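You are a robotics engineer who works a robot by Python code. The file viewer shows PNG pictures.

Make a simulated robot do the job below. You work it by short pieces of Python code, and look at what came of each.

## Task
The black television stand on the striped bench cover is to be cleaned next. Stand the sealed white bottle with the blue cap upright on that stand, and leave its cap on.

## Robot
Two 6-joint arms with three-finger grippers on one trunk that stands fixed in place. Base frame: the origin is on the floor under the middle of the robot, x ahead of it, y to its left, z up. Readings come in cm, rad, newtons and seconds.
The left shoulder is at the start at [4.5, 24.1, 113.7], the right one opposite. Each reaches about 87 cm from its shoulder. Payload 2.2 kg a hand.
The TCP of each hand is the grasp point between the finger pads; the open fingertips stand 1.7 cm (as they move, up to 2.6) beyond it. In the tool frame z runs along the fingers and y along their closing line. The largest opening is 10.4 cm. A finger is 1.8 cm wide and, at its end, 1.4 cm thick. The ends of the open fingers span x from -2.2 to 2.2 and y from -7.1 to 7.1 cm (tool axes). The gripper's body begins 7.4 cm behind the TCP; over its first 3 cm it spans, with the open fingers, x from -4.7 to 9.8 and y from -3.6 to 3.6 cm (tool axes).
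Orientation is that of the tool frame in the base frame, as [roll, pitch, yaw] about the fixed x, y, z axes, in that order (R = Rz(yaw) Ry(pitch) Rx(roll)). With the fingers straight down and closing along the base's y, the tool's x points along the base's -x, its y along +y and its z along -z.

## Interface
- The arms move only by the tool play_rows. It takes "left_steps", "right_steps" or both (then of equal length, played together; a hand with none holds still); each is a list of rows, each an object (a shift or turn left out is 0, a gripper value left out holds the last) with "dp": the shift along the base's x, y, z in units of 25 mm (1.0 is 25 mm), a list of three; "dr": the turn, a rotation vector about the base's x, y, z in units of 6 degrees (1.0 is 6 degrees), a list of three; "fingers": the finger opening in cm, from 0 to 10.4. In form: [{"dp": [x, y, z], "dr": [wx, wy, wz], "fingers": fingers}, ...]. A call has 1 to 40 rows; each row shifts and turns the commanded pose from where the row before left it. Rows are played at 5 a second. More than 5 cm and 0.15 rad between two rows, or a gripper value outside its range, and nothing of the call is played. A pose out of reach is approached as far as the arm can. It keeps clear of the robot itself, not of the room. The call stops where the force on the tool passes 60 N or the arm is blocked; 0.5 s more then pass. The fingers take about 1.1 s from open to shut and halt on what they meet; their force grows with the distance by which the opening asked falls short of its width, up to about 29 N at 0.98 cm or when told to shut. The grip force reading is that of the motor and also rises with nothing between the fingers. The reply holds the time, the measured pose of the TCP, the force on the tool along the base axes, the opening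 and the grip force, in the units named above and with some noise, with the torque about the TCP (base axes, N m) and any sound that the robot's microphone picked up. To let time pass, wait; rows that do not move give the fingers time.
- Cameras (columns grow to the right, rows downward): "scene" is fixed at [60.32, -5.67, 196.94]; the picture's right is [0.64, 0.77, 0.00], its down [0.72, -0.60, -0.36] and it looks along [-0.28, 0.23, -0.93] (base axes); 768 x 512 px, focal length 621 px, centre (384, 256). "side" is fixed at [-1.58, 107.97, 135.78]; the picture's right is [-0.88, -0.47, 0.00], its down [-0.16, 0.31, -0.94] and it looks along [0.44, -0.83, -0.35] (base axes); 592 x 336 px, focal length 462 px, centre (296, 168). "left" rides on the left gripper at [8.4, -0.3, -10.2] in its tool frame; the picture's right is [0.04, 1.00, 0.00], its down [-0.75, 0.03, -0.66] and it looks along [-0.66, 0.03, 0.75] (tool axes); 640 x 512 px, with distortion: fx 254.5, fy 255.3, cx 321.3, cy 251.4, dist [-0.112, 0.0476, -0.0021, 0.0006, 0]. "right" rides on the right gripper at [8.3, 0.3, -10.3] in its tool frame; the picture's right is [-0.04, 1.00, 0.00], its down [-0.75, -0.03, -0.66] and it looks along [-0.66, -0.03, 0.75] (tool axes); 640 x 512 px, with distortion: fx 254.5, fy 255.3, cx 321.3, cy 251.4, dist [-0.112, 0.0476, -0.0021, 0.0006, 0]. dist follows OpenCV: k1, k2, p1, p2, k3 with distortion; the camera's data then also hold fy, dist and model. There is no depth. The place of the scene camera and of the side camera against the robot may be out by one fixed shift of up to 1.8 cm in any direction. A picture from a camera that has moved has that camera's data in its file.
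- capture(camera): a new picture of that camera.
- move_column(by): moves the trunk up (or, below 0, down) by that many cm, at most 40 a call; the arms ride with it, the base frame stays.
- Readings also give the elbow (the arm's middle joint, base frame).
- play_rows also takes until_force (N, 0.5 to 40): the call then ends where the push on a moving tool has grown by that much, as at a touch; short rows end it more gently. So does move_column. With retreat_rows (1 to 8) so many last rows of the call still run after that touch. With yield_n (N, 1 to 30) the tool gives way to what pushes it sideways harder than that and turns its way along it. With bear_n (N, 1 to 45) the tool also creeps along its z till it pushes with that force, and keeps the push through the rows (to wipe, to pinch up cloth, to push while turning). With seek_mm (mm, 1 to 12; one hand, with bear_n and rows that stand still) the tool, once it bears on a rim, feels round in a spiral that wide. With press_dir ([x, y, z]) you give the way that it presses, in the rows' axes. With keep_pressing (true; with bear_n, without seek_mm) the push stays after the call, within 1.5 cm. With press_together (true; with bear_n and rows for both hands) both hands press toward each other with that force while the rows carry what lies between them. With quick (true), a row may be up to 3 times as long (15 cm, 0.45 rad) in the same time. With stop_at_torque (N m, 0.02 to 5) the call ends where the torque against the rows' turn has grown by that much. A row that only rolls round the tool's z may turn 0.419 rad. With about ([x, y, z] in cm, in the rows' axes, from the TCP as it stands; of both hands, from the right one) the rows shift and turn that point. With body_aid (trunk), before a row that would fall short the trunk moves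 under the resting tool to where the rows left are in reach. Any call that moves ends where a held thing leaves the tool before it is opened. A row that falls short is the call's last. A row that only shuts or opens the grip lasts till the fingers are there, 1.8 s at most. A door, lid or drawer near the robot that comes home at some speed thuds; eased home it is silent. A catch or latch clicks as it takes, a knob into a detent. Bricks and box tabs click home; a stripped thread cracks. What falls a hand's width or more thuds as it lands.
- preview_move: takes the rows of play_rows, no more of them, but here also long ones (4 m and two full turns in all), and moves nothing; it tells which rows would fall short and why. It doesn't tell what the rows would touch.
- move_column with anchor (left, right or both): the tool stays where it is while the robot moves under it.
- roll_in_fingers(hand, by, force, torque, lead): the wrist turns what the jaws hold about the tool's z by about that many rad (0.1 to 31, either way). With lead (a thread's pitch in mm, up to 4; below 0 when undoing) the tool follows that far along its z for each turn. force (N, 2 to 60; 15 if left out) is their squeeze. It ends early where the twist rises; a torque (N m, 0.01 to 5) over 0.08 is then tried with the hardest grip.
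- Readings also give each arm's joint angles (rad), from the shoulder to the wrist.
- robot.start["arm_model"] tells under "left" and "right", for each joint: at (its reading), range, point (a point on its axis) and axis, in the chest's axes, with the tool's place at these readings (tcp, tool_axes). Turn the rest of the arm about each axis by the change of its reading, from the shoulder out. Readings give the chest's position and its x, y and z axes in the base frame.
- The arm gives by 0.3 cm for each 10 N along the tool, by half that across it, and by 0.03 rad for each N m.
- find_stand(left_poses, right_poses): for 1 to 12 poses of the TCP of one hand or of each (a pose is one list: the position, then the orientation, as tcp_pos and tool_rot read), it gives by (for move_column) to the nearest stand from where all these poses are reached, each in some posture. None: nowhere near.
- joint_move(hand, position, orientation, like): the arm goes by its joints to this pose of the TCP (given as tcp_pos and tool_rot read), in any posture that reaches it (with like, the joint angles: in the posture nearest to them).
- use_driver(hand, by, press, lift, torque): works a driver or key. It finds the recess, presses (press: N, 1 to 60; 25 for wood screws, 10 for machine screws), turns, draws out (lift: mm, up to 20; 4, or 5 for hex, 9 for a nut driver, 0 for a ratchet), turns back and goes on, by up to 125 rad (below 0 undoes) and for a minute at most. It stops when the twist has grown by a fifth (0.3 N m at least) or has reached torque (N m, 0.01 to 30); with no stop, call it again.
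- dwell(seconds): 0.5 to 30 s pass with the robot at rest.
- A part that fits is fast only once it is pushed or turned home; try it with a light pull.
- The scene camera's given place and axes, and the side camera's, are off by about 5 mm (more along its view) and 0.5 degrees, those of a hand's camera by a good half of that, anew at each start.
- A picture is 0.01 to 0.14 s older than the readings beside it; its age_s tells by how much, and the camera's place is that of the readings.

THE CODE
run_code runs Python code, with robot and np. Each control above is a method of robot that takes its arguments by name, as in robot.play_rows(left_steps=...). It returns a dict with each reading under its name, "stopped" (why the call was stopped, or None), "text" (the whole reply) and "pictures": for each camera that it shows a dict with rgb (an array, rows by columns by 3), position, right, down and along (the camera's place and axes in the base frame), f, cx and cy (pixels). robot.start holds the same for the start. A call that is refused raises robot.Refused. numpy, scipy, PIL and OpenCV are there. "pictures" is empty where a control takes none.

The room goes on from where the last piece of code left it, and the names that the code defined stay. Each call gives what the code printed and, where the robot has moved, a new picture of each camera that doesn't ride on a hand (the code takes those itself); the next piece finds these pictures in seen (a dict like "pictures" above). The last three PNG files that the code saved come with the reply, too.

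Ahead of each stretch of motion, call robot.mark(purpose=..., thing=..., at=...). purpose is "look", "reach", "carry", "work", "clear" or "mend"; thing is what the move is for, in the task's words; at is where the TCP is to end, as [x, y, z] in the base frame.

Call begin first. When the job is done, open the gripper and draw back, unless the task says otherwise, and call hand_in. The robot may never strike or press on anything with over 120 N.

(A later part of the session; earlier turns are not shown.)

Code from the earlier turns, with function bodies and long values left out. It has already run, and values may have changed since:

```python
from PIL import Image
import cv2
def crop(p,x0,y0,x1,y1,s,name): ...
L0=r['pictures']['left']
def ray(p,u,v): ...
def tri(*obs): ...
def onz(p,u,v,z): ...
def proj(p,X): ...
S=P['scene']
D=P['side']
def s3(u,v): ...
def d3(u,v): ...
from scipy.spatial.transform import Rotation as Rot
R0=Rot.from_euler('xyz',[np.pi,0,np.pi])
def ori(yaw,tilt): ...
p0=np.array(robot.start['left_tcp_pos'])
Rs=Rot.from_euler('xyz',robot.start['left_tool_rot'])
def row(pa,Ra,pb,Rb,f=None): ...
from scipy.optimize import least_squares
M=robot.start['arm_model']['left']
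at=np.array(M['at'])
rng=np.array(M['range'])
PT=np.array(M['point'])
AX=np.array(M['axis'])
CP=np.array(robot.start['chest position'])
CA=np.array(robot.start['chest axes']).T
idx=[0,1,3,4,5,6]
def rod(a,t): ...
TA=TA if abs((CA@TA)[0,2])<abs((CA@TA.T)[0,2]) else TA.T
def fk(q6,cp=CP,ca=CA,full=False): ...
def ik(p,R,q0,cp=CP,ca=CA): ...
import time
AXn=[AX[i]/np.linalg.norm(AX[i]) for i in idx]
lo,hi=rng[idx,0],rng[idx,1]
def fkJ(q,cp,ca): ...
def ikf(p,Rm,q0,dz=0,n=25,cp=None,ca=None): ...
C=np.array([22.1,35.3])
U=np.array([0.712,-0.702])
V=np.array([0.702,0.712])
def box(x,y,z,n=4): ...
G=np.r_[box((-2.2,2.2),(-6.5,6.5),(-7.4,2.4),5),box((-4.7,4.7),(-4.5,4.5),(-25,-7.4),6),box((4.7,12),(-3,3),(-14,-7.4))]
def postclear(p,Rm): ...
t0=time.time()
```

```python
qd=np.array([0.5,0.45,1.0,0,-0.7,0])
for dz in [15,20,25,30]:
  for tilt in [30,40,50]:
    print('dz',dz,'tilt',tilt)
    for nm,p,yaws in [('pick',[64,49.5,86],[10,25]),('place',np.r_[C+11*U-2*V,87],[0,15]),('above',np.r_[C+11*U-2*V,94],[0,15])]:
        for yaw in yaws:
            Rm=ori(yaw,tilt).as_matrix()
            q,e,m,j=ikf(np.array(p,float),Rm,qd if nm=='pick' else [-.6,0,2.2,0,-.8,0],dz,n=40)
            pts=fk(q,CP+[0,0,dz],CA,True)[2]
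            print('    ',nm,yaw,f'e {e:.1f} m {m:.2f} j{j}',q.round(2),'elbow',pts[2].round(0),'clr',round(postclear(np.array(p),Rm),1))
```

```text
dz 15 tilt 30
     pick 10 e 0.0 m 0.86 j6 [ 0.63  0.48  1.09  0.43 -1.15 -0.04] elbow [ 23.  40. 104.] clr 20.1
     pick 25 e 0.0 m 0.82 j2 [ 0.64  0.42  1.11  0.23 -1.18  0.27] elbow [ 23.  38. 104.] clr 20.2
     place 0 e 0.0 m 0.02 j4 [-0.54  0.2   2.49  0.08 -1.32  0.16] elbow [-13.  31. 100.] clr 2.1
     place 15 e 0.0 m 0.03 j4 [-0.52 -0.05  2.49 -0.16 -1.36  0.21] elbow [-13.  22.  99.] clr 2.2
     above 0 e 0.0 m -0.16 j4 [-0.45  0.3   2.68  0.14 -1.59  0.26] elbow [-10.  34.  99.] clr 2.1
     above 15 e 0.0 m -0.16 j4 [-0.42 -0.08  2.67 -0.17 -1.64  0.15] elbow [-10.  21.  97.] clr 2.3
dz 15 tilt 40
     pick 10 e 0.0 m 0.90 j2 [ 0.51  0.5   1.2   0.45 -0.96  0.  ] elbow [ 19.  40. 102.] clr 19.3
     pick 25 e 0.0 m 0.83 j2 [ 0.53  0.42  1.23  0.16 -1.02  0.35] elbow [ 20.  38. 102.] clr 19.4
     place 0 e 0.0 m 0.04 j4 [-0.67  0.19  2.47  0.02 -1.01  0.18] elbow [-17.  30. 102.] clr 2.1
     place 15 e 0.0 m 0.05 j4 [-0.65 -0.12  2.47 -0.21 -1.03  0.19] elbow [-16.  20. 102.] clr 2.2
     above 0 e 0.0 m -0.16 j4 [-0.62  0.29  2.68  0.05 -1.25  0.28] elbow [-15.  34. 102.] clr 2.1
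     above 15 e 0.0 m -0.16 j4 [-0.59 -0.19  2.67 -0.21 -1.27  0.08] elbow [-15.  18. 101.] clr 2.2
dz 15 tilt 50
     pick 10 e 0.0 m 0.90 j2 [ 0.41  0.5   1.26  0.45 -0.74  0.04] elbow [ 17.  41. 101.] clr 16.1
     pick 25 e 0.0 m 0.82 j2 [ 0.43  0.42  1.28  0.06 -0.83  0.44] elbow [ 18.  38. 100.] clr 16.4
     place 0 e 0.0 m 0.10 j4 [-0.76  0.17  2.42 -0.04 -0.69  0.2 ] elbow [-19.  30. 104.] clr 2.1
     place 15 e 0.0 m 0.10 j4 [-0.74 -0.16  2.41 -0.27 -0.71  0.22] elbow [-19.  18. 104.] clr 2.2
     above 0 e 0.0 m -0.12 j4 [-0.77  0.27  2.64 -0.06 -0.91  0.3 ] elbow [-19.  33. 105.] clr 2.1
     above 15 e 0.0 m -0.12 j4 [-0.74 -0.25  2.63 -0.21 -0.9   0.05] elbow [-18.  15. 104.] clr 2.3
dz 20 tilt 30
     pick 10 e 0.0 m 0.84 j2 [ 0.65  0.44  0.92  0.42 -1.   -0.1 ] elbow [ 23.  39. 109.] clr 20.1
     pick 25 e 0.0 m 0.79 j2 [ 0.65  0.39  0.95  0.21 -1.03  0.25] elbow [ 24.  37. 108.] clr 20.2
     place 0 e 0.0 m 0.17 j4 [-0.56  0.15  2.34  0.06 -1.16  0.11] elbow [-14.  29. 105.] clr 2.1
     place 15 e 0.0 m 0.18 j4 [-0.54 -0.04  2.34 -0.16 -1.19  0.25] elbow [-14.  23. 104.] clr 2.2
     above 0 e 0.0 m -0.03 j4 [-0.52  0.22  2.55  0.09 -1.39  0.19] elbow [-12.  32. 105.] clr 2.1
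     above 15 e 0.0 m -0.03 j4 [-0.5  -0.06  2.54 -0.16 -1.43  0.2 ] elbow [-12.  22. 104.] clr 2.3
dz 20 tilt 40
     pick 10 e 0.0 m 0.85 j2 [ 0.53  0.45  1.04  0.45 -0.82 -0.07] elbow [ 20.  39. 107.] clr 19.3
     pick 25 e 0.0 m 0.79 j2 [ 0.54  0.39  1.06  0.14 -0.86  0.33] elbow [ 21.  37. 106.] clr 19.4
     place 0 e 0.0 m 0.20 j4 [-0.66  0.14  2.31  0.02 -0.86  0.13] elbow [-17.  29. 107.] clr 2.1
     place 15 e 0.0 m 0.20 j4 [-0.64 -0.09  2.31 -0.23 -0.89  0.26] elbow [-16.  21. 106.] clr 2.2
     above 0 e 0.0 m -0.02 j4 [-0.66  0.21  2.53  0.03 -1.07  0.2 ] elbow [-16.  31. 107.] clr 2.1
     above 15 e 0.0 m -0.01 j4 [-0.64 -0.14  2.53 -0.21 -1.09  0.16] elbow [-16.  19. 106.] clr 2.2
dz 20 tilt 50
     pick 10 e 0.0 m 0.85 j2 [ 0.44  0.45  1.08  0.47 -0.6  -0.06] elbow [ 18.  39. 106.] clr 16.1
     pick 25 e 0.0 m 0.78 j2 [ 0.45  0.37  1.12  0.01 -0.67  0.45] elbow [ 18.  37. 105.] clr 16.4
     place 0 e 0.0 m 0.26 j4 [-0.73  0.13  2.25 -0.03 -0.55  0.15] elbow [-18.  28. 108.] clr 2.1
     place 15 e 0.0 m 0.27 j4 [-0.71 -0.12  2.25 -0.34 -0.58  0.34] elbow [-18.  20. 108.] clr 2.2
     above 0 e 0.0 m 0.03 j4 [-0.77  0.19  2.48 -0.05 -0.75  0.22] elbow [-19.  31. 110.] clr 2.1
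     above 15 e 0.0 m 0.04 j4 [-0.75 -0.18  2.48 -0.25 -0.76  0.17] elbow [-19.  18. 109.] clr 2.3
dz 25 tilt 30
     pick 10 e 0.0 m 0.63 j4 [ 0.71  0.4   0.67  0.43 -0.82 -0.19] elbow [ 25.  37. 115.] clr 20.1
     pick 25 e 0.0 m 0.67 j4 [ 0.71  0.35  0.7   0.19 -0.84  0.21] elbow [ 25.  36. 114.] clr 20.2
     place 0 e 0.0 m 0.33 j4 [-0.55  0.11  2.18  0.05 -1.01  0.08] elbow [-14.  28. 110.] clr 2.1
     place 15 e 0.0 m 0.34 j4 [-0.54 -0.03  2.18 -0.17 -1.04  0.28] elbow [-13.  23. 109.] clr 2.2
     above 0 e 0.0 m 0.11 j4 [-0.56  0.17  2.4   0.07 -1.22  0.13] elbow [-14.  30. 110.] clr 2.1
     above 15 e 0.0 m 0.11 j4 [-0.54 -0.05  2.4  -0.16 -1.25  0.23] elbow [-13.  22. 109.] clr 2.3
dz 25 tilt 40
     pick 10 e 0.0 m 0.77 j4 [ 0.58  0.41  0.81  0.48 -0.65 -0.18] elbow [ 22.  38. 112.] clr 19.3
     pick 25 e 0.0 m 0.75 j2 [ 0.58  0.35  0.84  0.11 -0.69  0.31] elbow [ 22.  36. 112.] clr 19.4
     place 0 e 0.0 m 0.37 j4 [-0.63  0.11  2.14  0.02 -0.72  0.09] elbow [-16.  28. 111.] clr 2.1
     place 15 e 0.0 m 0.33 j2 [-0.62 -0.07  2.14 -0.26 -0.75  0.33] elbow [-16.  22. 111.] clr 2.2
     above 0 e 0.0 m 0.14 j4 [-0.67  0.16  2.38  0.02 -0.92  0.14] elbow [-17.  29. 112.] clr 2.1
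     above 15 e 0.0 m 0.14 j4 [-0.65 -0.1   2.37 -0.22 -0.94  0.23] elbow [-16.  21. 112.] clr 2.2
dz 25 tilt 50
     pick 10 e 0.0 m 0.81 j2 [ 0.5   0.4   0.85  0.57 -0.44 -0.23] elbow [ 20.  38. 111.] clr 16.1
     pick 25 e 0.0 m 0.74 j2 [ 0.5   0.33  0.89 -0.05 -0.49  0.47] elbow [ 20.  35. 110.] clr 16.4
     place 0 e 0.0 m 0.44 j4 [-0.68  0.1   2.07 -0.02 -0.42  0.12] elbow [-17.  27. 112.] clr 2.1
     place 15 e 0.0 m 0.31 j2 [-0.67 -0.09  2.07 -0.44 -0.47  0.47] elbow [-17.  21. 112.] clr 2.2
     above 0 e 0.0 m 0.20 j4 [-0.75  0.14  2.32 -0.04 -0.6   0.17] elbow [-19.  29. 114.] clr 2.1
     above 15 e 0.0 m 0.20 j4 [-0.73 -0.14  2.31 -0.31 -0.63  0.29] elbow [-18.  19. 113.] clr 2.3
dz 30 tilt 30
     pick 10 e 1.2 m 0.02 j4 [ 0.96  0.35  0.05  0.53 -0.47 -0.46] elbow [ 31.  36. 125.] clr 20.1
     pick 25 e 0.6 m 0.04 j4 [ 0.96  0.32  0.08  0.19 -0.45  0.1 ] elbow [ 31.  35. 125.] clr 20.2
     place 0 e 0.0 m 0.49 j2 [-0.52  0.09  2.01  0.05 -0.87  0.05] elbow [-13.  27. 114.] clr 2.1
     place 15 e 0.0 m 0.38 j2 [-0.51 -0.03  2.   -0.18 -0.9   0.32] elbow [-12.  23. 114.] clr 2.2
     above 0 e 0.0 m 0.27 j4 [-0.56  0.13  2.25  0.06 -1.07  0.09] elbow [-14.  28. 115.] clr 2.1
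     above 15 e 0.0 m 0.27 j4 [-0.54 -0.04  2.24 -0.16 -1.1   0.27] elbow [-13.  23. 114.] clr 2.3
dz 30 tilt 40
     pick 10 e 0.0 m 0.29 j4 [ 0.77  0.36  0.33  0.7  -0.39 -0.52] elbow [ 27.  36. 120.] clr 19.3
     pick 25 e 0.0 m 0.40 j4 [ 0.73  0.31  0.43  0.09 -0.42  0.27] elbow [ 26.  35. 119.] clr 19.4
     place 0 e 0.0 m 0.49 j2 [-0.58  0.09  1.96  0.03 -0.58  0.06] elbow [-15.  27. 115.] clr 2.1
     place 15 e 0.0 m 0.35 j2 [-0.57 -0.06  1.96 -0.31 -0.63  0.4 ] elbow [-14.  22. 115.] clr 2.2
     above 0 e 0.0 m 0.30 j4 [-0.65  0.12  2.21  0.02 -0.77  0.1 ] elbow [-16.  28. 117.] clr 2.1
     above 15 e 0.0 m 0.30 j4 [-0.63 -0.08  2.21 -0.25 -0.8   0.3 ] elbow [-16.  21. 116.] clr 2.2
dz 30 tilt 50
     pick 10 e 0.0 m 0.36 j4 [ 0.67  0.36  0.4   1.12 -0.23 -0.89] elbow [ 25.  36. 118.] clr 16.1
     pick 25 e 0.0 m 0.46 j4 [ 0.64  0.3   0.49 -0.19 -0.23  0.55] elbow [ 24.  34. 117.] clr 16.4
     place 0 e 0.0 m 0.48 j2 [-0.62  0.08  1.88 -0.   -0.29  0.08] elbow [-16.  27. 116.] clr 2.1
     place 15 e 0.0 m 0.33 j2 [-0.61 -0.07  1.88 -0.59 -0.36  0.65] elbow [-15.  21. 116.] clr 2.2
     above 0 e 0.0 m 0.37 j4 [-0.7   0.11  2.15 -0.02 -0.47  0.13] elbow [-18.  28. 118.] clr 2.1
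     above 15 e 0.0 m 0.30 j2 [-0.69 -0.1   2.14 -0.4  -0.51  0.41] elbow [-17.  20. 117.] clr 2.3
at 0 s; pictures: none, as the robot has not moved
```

```python
Rg=ori(20,30);zg=Rg.apply([0,0,1])
pg=np.array([64,49.5,85.8]);pre=pg-zg*13
pl=np.r_[C+10.5*U-1.5*V,86.7]
print(pre,pl)
print(robot.find_stand(left_poses=[list(p)+list(Rg.as_euler('xyz')) for p in [pre,pg,pg+[0,0,6],pl,pl+[0,0,5],pl+[-2,-1,10]]])['text'])
for dz in [23,25]:
    for nm,p in [('pre',pre),('g',pg),('pl',pl),('pl+5',pl+[0,0,5]),('pl+10',pl+[0,0,10]),('back',pl-9*zg)]:
        q,e,m,j=ikf(p,Rg.as_matrix(),qd if p[0]>45 else [-.6,0,2.2,0,-.8,0],dz,n=40);print(dz,nm,q.round(2),round(e,2),round(m,2),j)
dz=25
qp=ikf(pre,Rg.as_matrix(),qd,dz,n=40)[0]
q=at[idx]
for d in np.linspace(0,dz,6):
    q,e,m,j=ikf(p0,Rs.as_matrix(),q,d);print(d,q.round(2),round(m,2),j,fk(q,CP+[0,0,d],CA,True)[2][2].round(0))
for nm,qa in [('anchored',q),('ride',at[idx])]:
    print(nm)
    for a in np.linspace(0,1,9):
        p,Rm,pts=fk(qa+a*(qp-qa),CP+[0,0,dz],CA,True);print('  ',p.round(1),Rm[:,2].round(2),'elbow',pts[2].round(0))
```

```text
[57.89199796 47.27686907 97.05833025] [28.523 26.861 86.7  ]
by: None
23 pre [ 0.42  0.53  1.52  0.36 -1.34  0.32] 0.01 0.66 6
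23 g [ 0.67  0.38  0.8   0.27 -0.9   0.11] 0.0 0.77 4
23 pl [-0.53 -0.04  2.23 -0.21 -1.11  0.36] 0.0 0.28 4
23 pl+5 [-0.53 -0.06  2.39 -0.21 -1.26  0.32] 0.0 0.13 4
23 pl+10 [-0.5  -0.08  2.53 -0.21 -1.43  0.27] 0.0 -0.02 4
23 back [-0.69 -0.23  2.53 -0.25 -1.21  0.17] 0.0 -0.01 4
25 pre [ 0.4   0.51  1.47  0.34 -1.29  0.3 ] 0.01 0.71 6
25 g [ 0.71  0.37  0.69  0.27 -0.82  0.08] 0.01 0.65 4
25 pl [-0.53 -0.04  2.16 -0.22 -1.05  0.38] 0.0 0.35 4
25 pl+5 [-0.54 -0.05  2.32 -0.21 -1.2   0.33] 0.0 0.19 4
25 pl+10 [-0.51 -0.07  2.47 -0.21 -1.36  0.29] 0.0 0.04 4
25 back [-0.69 -0.2   2.47 -0.25 -1.15  0.21] 0.0 0.05 4
0.0 [ 0.1   2.3   1.56  2.29 -1.58 -0.01] 0.27 2 [  7.  50. 136.]
5.0 [ 0.11  2.18  1.67  2.18 -1.53  0.08] 0.39 2 [  7.  52. 138.]
10.0 [ 0.11  2.05  1.75  2.05 -1.5   0.16] 0.5 6 [  7.  54. 140.]
15.0 [ 0.1   1.92  1.8   1.91 -1.49  0.22] 0.51 6 [  8.  56. 140.]
20.0 [ 0.07  1.79  1.84  1.77 -1.48  0.26] 0.52 6 [  8.  58. 141.]
25.0 [-0.02  1.71  1.85  1.68 -1.42  0.28] 0.59 6 [  8.  58. 143.]
anchored
   [ 39.1  52.2 117.7] [ 0.  0. -1.] elbow [  8.  58. 143.]
   [ 41.4  54.3 115.3] [ 0.11  0.01 -0.99] elbow [  8.  58. 138.]
   [ 43.7  55.8 112.7] [ 0.21  0.03 -0.98] elbow [  8.  58. 133.]
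   [ 45.9  56.6 110. ] [ 0.29  0.06 -0.96] elbow [  8.  57. 128.]
   [ 48.2  56.6 107.1] [ 0.35  0.08 -0.93] elbow [  9.  55. 124.]
   [ 50.5  55.7 104.2] [ 0.4   0.11 -0.91] elbow [ 10.  52. 120.]
   [ 52.9  53.9 101.4] [ 0.43  0.13 -0.89] elbow [ 12.  49. 116.]
   [55.3 51.1 99. ] [ 0.45  0.15 -0.88] elbow [ 14.  45. 113.]
   [57.9 47.3 97.1] [ 0.47  0.17 -0.87] elbow [ 17.  41. 111.]
ride
   [ 39.2  52.1 142.6] [-0. -0. -1.] elbow [  8.  50. 162.]
   [ 40.1  57.7 137.3] [ 0.08  0.02 -1.  ] elbow [  7.  54. 155.]
   [ 41.3  61.8 131.1] [ 0.15  0.04 -0.99] elbow [  7.  57. 148.]
   [ 43.1  64.1 124.2] [ 0.21  0.07 -0.97] elbow [  7.  58. 141.]
   [ 45.4  64.5 117.3] [ 0.27  0.09 -0.96] elbow [  8.  58. 134.]
   [ 48.1  62.9 110.6] [ 0.33  0.11 -0.94] elbow [ 10.  56. 126.]
   [ 51.2  59.3 104.8] [ 0.37  0.13 -0.92] elbow [ 12.  52. 120.]
   [ 54.5  54.1 100.1] [ 0.42  0.15 -0.89] elbow [ 14.  47. 115.]
   [57.9 47.3 97.1] [ 0.47  0.17 -0.87] elbow [ 17.  41. 111.]
at 0 s; pictures: scene, side
```

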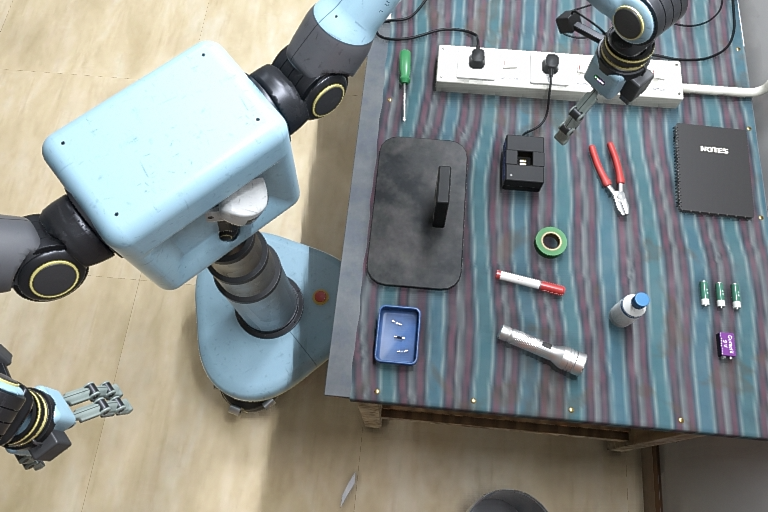

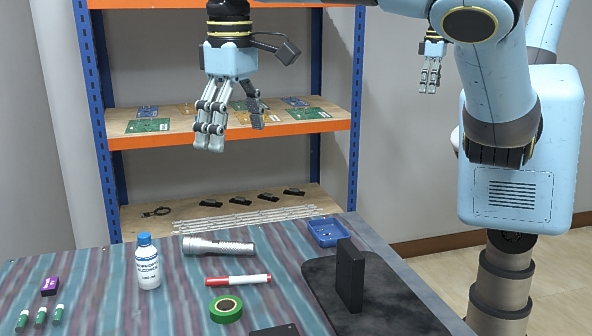

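```python
def fs(*pr): return robot.find_stand(left_poses=[list(map(float,p))+list(R.as_euler('xyz')) for p,R in pr])['text']
t0=time.time()
for nm,p in [('pre',pre),('g',pg),('g+6',pg+[0,0,6])]: print(nm,fs((p,Rg)))
for yaw in [20,10,0,-10]:
    R=ori(yaw,30)
    print(yaw,[fs((p,R)) for p in [pl,pl+[0,0,5],pl+[0,0,10]]],'with pick',fs((pg,Rg),(pl,R)),fs((pg,Rg),(pl,R),(pl+[0,0,4],R)))
print(time.time()-t0)
```

```text
pre by: 0.0
g by: -10.0
g+6 by: -10.0
20 ['by: 20.0', 'by: 20.0', 'by: 30.0'] with pick by: None by: None
10 ['by: 20.0', 'by: 20.0', 'by: 30.0'] with pick by: None by: None
0 ['by: 20.0', 'by: 20.0', 'by: 30.0'] with pick by: None by: None
-10 ['by: 20.0', 'by: 20.0', 'by: 30.0'] with pick by: None by: None
3.3163232803344727
at 0 s; pictures: scene, side
```

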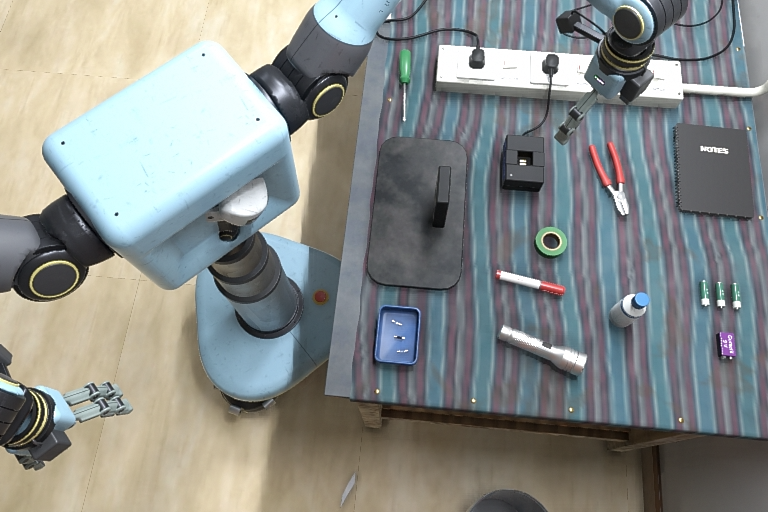

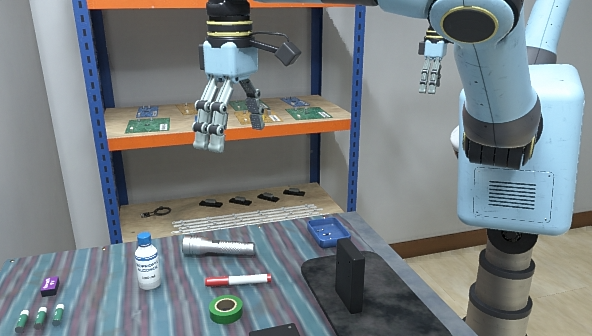

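```python
t0=time.time()
for a in [0,0.1,0.2,0.35,0.5,0.7]:
    p=pg+a*(pl-pg)
    q,e,m,j=ikf(p,Rg.as_matrix(),qd,0,n=40)
    print(a,p.round(1),fs((p,Rg)),'| with place',fs((p,Rg),(pl,Rg)),'| rev',fs((pl,Rg),(p,Rg)),'| model',q.round(2),round(m,2))
for yaw,tilt in [(20,40),(20,50),(35,30),(35,40),(5,40),(20,20)]:
    R=ori(yaw,tilt);print(yaw,tilt,fs((pg,R)),fs((pg,R),(pl,ori(10,tilt))))
print(time.time()-t0)
```

```text
0 [64.  49.5 85.8] by: -10.0 | with place by: None | rev by: None | model [ 0.75  0.53  1.37  0.35 -1.54  0.21] 0.47
0.1 [60.5 47.2 85.9] by: 0.0 | with place by: 20.0 | rev by: 20.0 | model [ 0.63  0.56  1.58  0.38 -1.61  0.3 ] 0.39
0.2 [56.9 45.  86. ] by: 0.0 | with place by: 20.0 | rev by: 20.0 | model [ 0.52  0.59  1.76  0.42 -1.68  0.39] 0.33
0.35 [51.6 41.6 86.1] by: 0.0 | with place by: 20.0 | rev by: 20.0 | model [ 0.38  0.63  2.01  0.45 -1.75  0.53] 0.25
0.5 [46.3 38.2 86.2] by: 0.0 | with place by: 20.0 | rev by: 20.0 | model [ 0.25  0.65  2.23  0.46 -1.83  0.65] 0.18
0.7 [39.2 33.7 86.4] by: 0.0 | with place by: 20.0 | rev by: 20.0 | model [ 0.1   0.58  2.49  0.37 -1.96  0.73] 0.02
20 40 by: 0.0 by: 20.0
20 50 by: 0.0 by: 20.0
35 30 by: -10.0 by: None
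35 40 by: 0.0 by: 20.0
5 40 by: 0.0 by: 20.0
20 20 by: -10.0 by: None
4.525559663772583
at 0 s; pictures: scene, side
```

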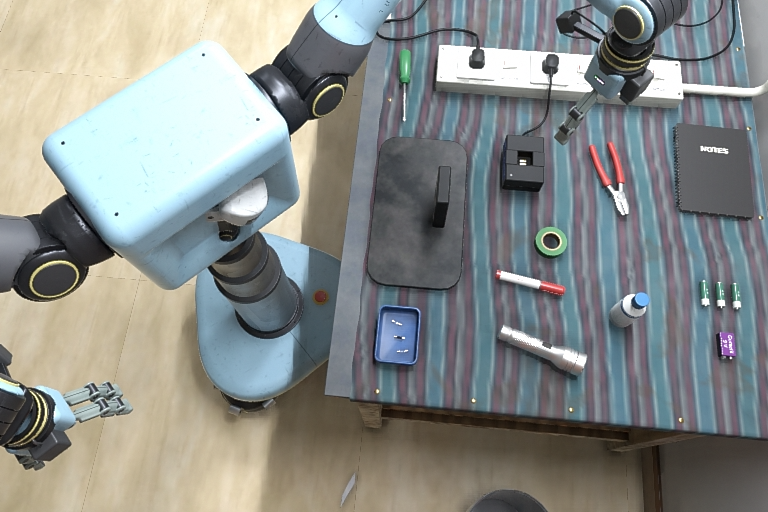

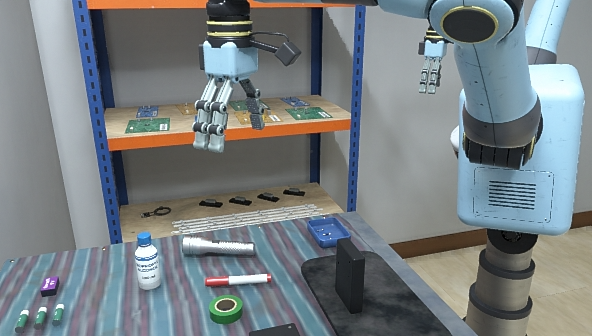

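```python
Rg=ori(18,40);zg=Rg.apply([0,0,1])
pg=np.array([64,49.5,85.4]);pre=pg-zg*13
robot.mark(purpose='reach',thing='sealed white bottle with the blue cap',at=pg.tolist())
r=robot.move_column(by=22,anchor='left')
print(r['text'])
cp=np.array(r['chest position']);ca=np.array(r['chest axes']).T
qa=np.array(r['left_joint angles'])[idx]
qp,e,m,j=ikf(pre,Rg.as_matrix(),qd,n=40,cp=cp,ca=ca);print(qp,e,m,j)
print(ikf(pg,Rg.as_matrix(),qd,n=40,cp=cp,ca=ca))
for a in np.linspace(0,1,9):
    p,Rm,pts=fk(qa+a*(qp-qa),cp,ca,True);print('  ',p.round(1),Rm[:,2].round(2),'elbow',pts[2].round(0))
L1=robot.capture(camera='left')['pictures']['left']
```

```text
t: 3.9
left_tcp_pos: [39.25, 52.17, 117.48]
left_tool_rot: [-3.141, 0.0, 3.141]
left_wrist_force: [0.7, -0.7, 0.4]
left_ft_torque: [-0.03, 0.02, -0.01]
left_grip_width: 10.38
left_grip_force: 0.0
left_joint angles: [-0.267, 2.005, 0.0, 1.773, 1.944, -1.213, 0.197]
left_elbow: [9.07, 55.21, 148.93]
right_tcp_pos: [28.14, -32.99, 133.57]
right_tool_rot: [3.14, -0.001, 3.141]
right_wrist_force: [-0.2, 0.5, -0.2]
right_ft_torque: [0.03, -0.01, -0.01]
right_grip_width: 10.4
right_grip_force: 0.1
right_joint angles: [0.215, 2.552, 0.0, 2.274, -0.625, 1.19, -2.745]
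right_elbow: [-0.54, -43.05, 164.32]
trunk travel left (down, up): [-55.1, 19.1]
chest position: [0.24, -0.03, 135.79]
chest axes: [[0.9999, 0.0, -0.0102], [0.0, 1.0, -0.0002], [0.0102, 0.0002, 0.9999]]
[ 0.22667462  0.52206645  1.57046441  0.29993738 -1.12352312  0.34123122] 0.005556013479513338 0.8836068806387944 6
(array([ 0.56528086,  0.36972839,  0.79324259,  0.26339354, -0.69300734,
        0.08265935]), np.float64(0.0013042403075949076), np.float64(0.7583325906428479), 4)
   [ 39.2  52.1 117.6] [ 0. -0. -1.] elbow [  9.  55. 149.]
   [ 40.3  55.2 114.9] [ 0.12  0.02 -0.99] elbow [  7.  57. 143.]
   [ 41.7  57.3 111.8] [ 0.23  0.04 -0.97] elbow [  6.  58. 137.]
   [ 43.4  58.5 108.5] [ 0.32  0.06 -0.94] elbow [  5.  58. 131.]
   [ 45.3  58.5 105.1] [ 0.4   0.09 -0.91] elbow [  5.  57. 125.]
   [ 47.6  57.4 101.8] [ 0.47  0.12 -0.87] elbow [  6.  54. 120.]
   [50.2 55.1 98.9] [ 0.53  0.15 -0.84] elbow [  7.  51. 115.]
   [53.  51.5 96.7] [ 0.57  0.17 -0.8 ] elbow [  9.  46. 110.]
   [56.  46.9 95.4] [ 0.61  0.2  -0.77] elbow [ 12.  41. 107.]
at 4 s; pictures: scene, side
```

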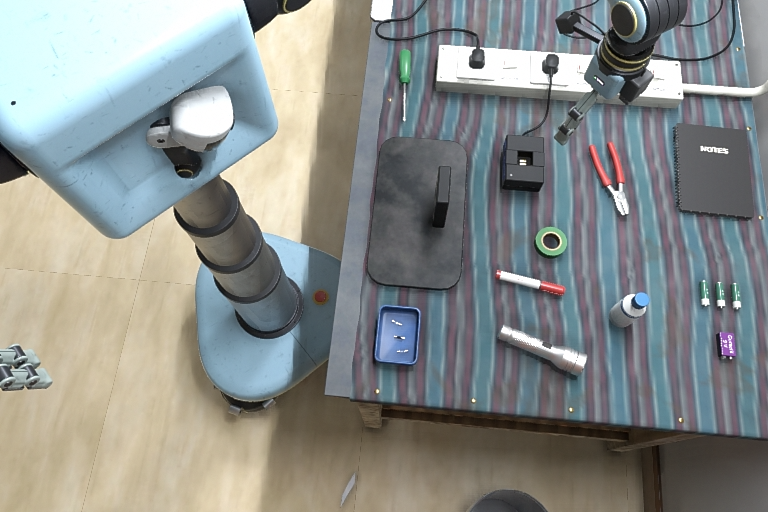

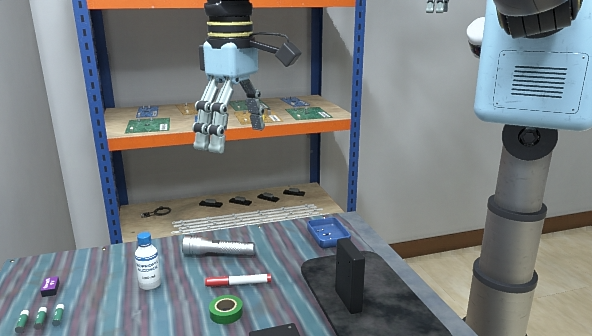

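```python
pre=pg-zg*14
qp=ikf(pre,Rg.as_matrix(),qd,n=40,cp=cp,ca=ca)[0]
like=np.zeros(7);like[idx]=qp
r=robot.joint_move(hand='left',position=pre.tolist(),orientation=Rg.as_euler('xyz').tolist(),like=like.tolist())
print(r['text'])
L2=robot.capture(camera='left')['pictures']['left']
crop(L2,0,0,640,512,2,'c.png')
```

```text
t: 7.0
left_tcp_pos: [55.45, 46.65, 96.03]
left_tool_rot: [3.14, 0.697, -2.83]
left_wrist_force: [0.0, -0.3, 0.3]
left_ft_torque: [0.03, -0.04, 0.02]
left_grip_width: 10.38
left_grip_force: 0.0
left_joint angles: [0.206, 0.536, 0.0, 1.613, 0.305, -1.147, 0.36]
left_elbow: [10.71, 41.65, 107.67]
right_tcp_pos: [28.09, -33.03, 133.58]
right_tool_rot: [3.14, -0.003, 3.141]
right_wrist_force: [-0.3, 0.3, 0.3]
right_ft_torque: [-0.02, -0.01, 0.04]
right_grip_width: 10.4
right_grip_force: 0.1
right_joint angles: [0.215, 2.548, 0.0, 2.278, -0.63, 1.189, -2.74]
right_elbow: [-0.7, -43.4, 164.5]
trunk travel left (down, up): [-55.1, 19.1]
chest position: [0.31, -0.0, 135.9]
chest axes: [[0.9999, 0.0, -0.0101], [0.0, 1.0, 0.0001], [0.0101, -0.0001, 0.9999]]
at 7 s; pictures: scene, side, c.png
```

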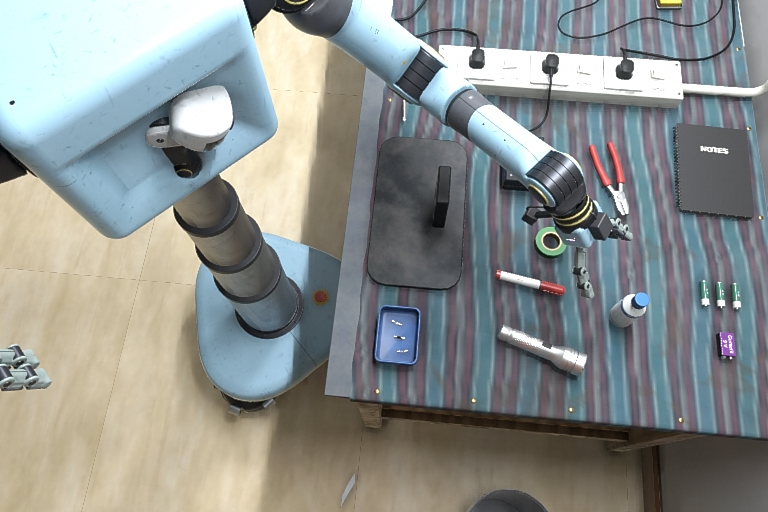

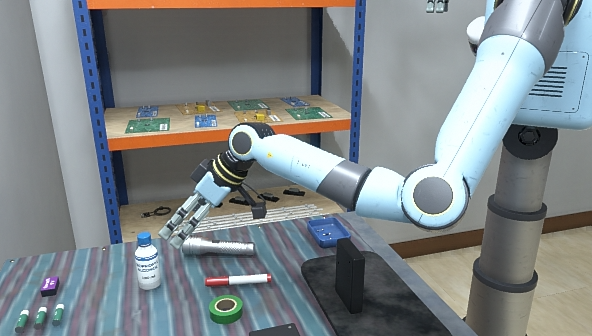

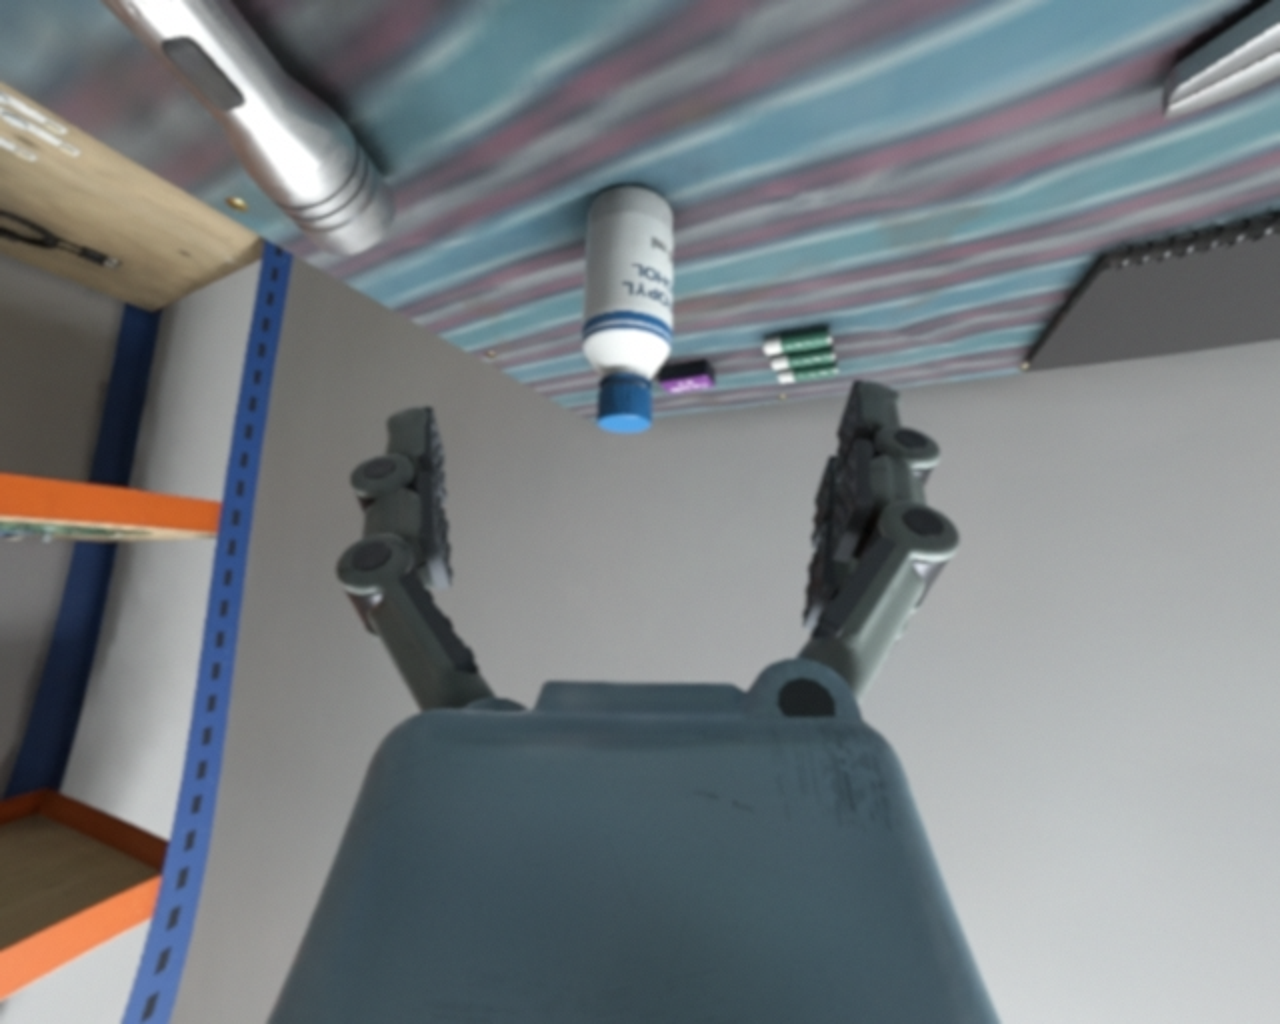

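```python
def l2(u,v):return (L2,(u+.5)/2-.5,(v+.5)/2-.5)
c0=(L0,270+362/12-.5,205+634/12-.5);cs=(S,595+567/12-.5,280+230/12-.5);cd=(D,120+290/12-.5,222+158/12-.5)
print('hand only',tri(l2(624,423),c0))
print('all',tri(l2(624,423),c0,cs,cd))
print('hand+scene',tri(l2(624,423),cs),'hand+side',tri(l2(624,423),cd))
print('pin',tri(l2(236,204),(S,571,409)),tri(l2(491,353),(S,681,420)))
for z in [79.5,80,80.5]:
    print(z,'near foot',onz(*l2(630,184),z))
print('diam',(672-584)/2/254.5*((np.array([64,49.5,86])-L2['position'])@L2['along']))
pc=np.array(r['left_tcp_pos']);Rc=Rot.from_euler('xyz',r['left_tool_rot'])
for yaw in [18,10,5]:
    Rp=ori(yaw,40)
    W=[(pc,Rc),(pg,Rg),(pg+[-3,-2,6],Rg),(pl+[4,2,4],Rp),(pl+[0,0,-1],Rp),(pl-7*Rp.apply([0,0,1]),Rp),(pl-10*Rp.apply([0,0,1]),Rp)]
    print(yaw,robot.preview_move(left_steps=[row(*W[i],*W[i+1]) for i in range(len(W)-1)])['text'],postclear(pl,Rp.as_matrix()))
# scene / side offset check against the known hand
for cam,nm,bx,s in [(seen['scene'],'a.png',(510,180,670,340),6),(seen['side'],'b.png',(120,140,290,300),6)]:
    im=np.array(Image.fromarray(cam['rgb'][bx[1]:bx[3],bx[0]:bx[2]]).resize(((bx[2]-bx[0])*s,(bx[3]-bx[1])*s),Image.BICUBIC))
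    T=np.array([[0,0,0],[0,-5.9,1.7],[1.3,5.9,1.7],[-1.3,5.9,1.7],[8.4,-.3,-10.2],[0,0,-21.2]])
    for u,v in proj(cam,pc+Rc.apply(T)): cv2.circle(im,(int((u+.5-bx[0])*s),int((v+.5-bx[1])*s)),5,(255,0,0),-1)
    Image.fromarray(im).save(nm)
```

```text
hand only (array([64.41, 49.  , 91.29]), [0.05, 0.05])
all (array([64.15, 49.43, 91.49]), [0.55, 0.38, 1.0, 0.46])
hand+scene (array([64.34, 49.62, 91.66]), [0.75, 0.75]) hand+side (array([64.4 , 49.04, 91.06]), [0.26, 0.26])
pin (array([70.44, 30.14, 80.58]), [0.31, 0.31]) (array([84.73, 43.87, 80.19]), [0.66, 0.66])
79.5 near foot [63.44 48.53 79.5 ]
80 near foot [62.9  48.37 80.  ]
80.5 near foot [62.37 48.21 80.5 ]
diam 4.100925689587426
18 left hand would fall short: row 5, 6 (row 5: the arm would meet the robot's body; short by 2.1 cm and 0.0 rad; the last pose is in reach with the trunk moved by 10.0 cm; with body_aid the robot looks for a place from which the rows are in reach) 1.5210364031542396
10 left hand would fall short: row 6 (row 6: joint 3 at its end (1 is at the shoulder); short by 0.5 cm and 0.0 rad; the last pose is in reach with the trunk moved by 5.0 cm; with body_aid the robot looks for a place from which the rows are in reach) 1.568109848849658
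5 left hand would fall short: row 6 (row 6: joint 3 at its end (1 is at the shoulder); short by 0.5 cm and 0.0 rad; the last pose is in reach with the trunk moved by 5.0 cm; with body_aid the robot looks for a place from which the rows are in reach) 1.5178521785542791
at 7 s; pictures: scene, side, a.png, b.png
```

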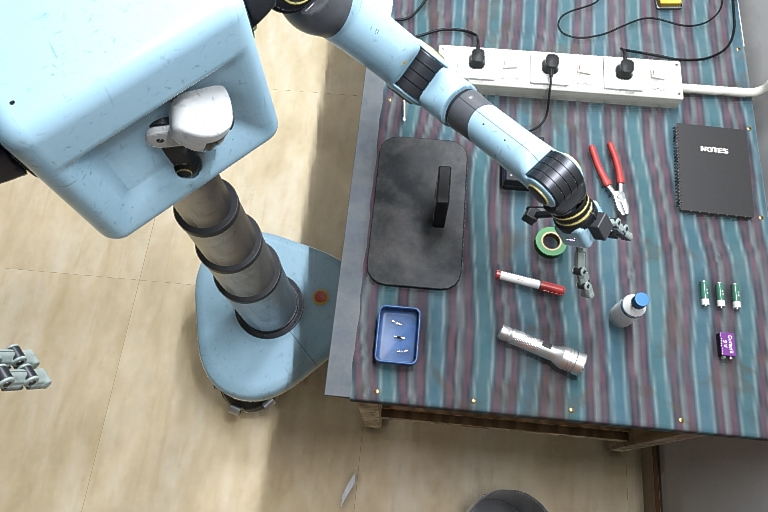

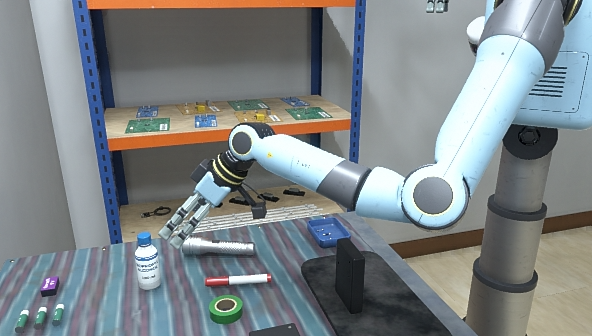

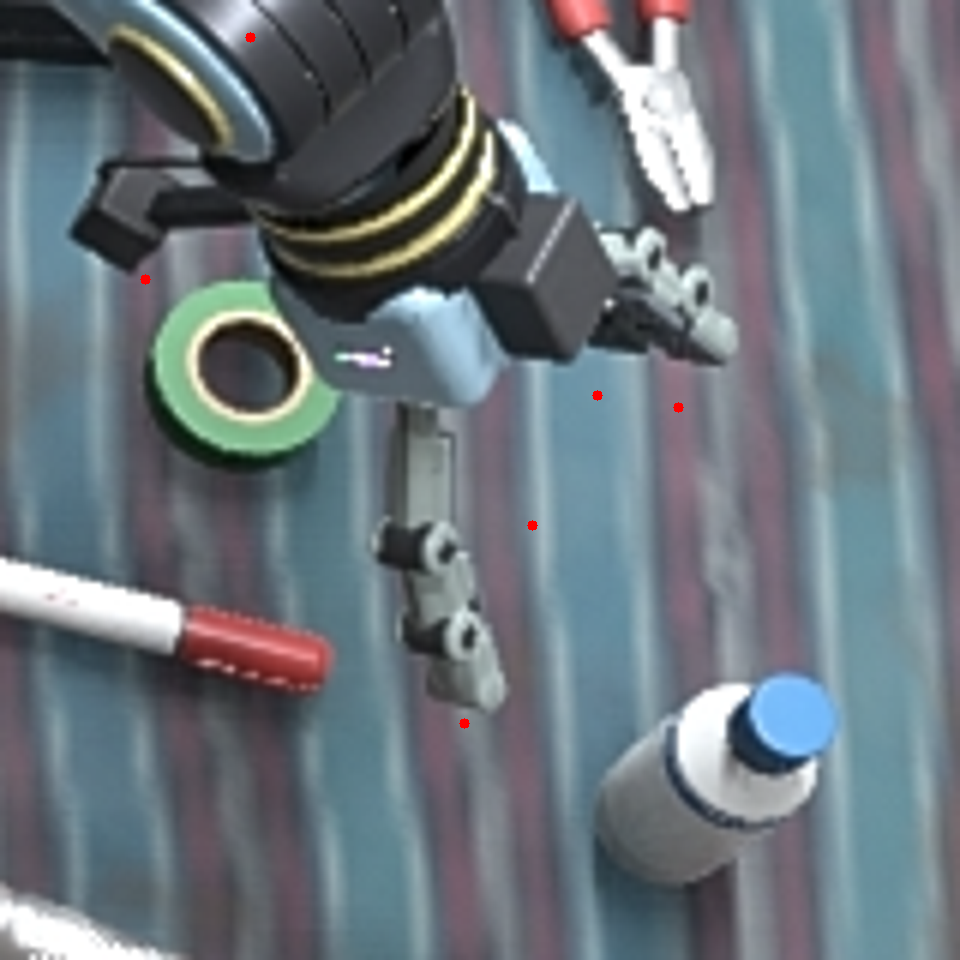

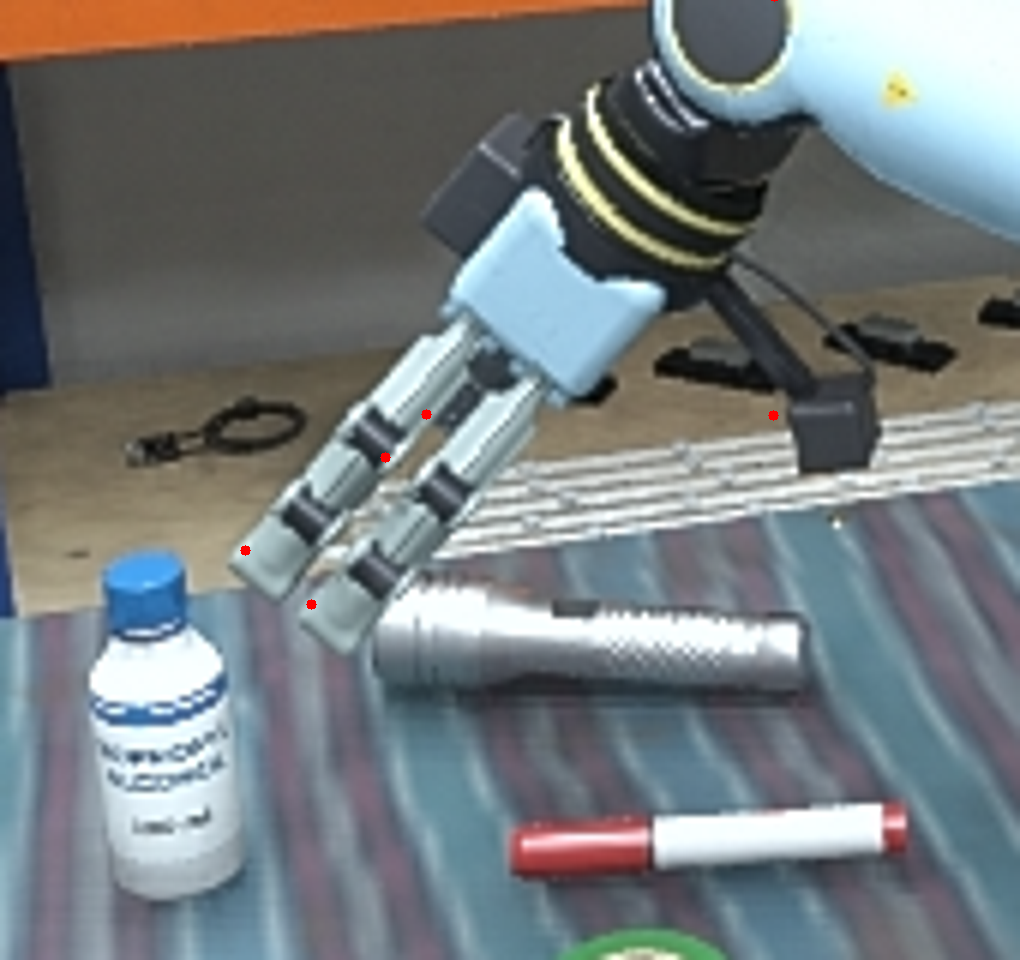

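```python
pg=np.array([64.45,49.0,85.2])
def ease(n): 
    t=np.linspace(0,1,n+1);return t*t*(3-2*t)
def mkrows(ps,Rs_,fs_=None):
    return [row(ps[i],Rs_[i],ps[i+1],Rs_[i+1],None if fs_ is None else fs_[i]) for i in range(len(ps)-1)]
n=10;s=ease(n)
ps=[pre+a*(pg-pre) for a in s]
rows=mkrows(ps,[Rg]*(n+1),[10.4,9.8,9.2,8.6,8,7.5,7.5,7.5,7.0,6.5])
robot.mark(purpose='reach',thing='sealed white bottle with the blue cap',at=pg.tolist())
r=robot.play_rows(left_steps=rows+[{'fingers':3.4}])
def show(r): print(r['stopped']);print('\n'.join(l for l in r['text'].split('\n') if not l.startswith('right')))
show(r)
L3=robot.capture(camera='left')['pictures']['left']
crop(L3,0,0,640,512,2,'c.png')
D3=robot.capture(camera='side')['pictures']['side'];crop(D3,100,170,260,310,6,'b.png')
```

```text
None
t: 10.1
left_tcp_pos: [64.43, 48.97, 85.24]
left_tool_rot: [-3.141, 0.694, -2.829]
left_wrist_force: [0.0, -0.5, -0.2]
left_ft_torque: [-0.02, 0.03, -0.01]
left_grip_width: 4.32
left_grip_force: 23.8
left_joint angles: [0.583, 0.356, 0.0, 0.761, 0.251, -0.679, 0.082]
left_elbow: [22.18, 36.18, 110.66]
left joints allow a turn about the tool's z of: [2.967, -2.793]
trunk travel left (down, up): [-55.1, 19.1]
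chest position: [0.31, 0.02, 135.9]
chest axes: [[0.9999, 0.0, -0.0101], [0.0, 1.0, 0.0], [0.0101, 0.0, 0.9999]]
at 10 s; pictures: scene, side, c.png, b.png
```

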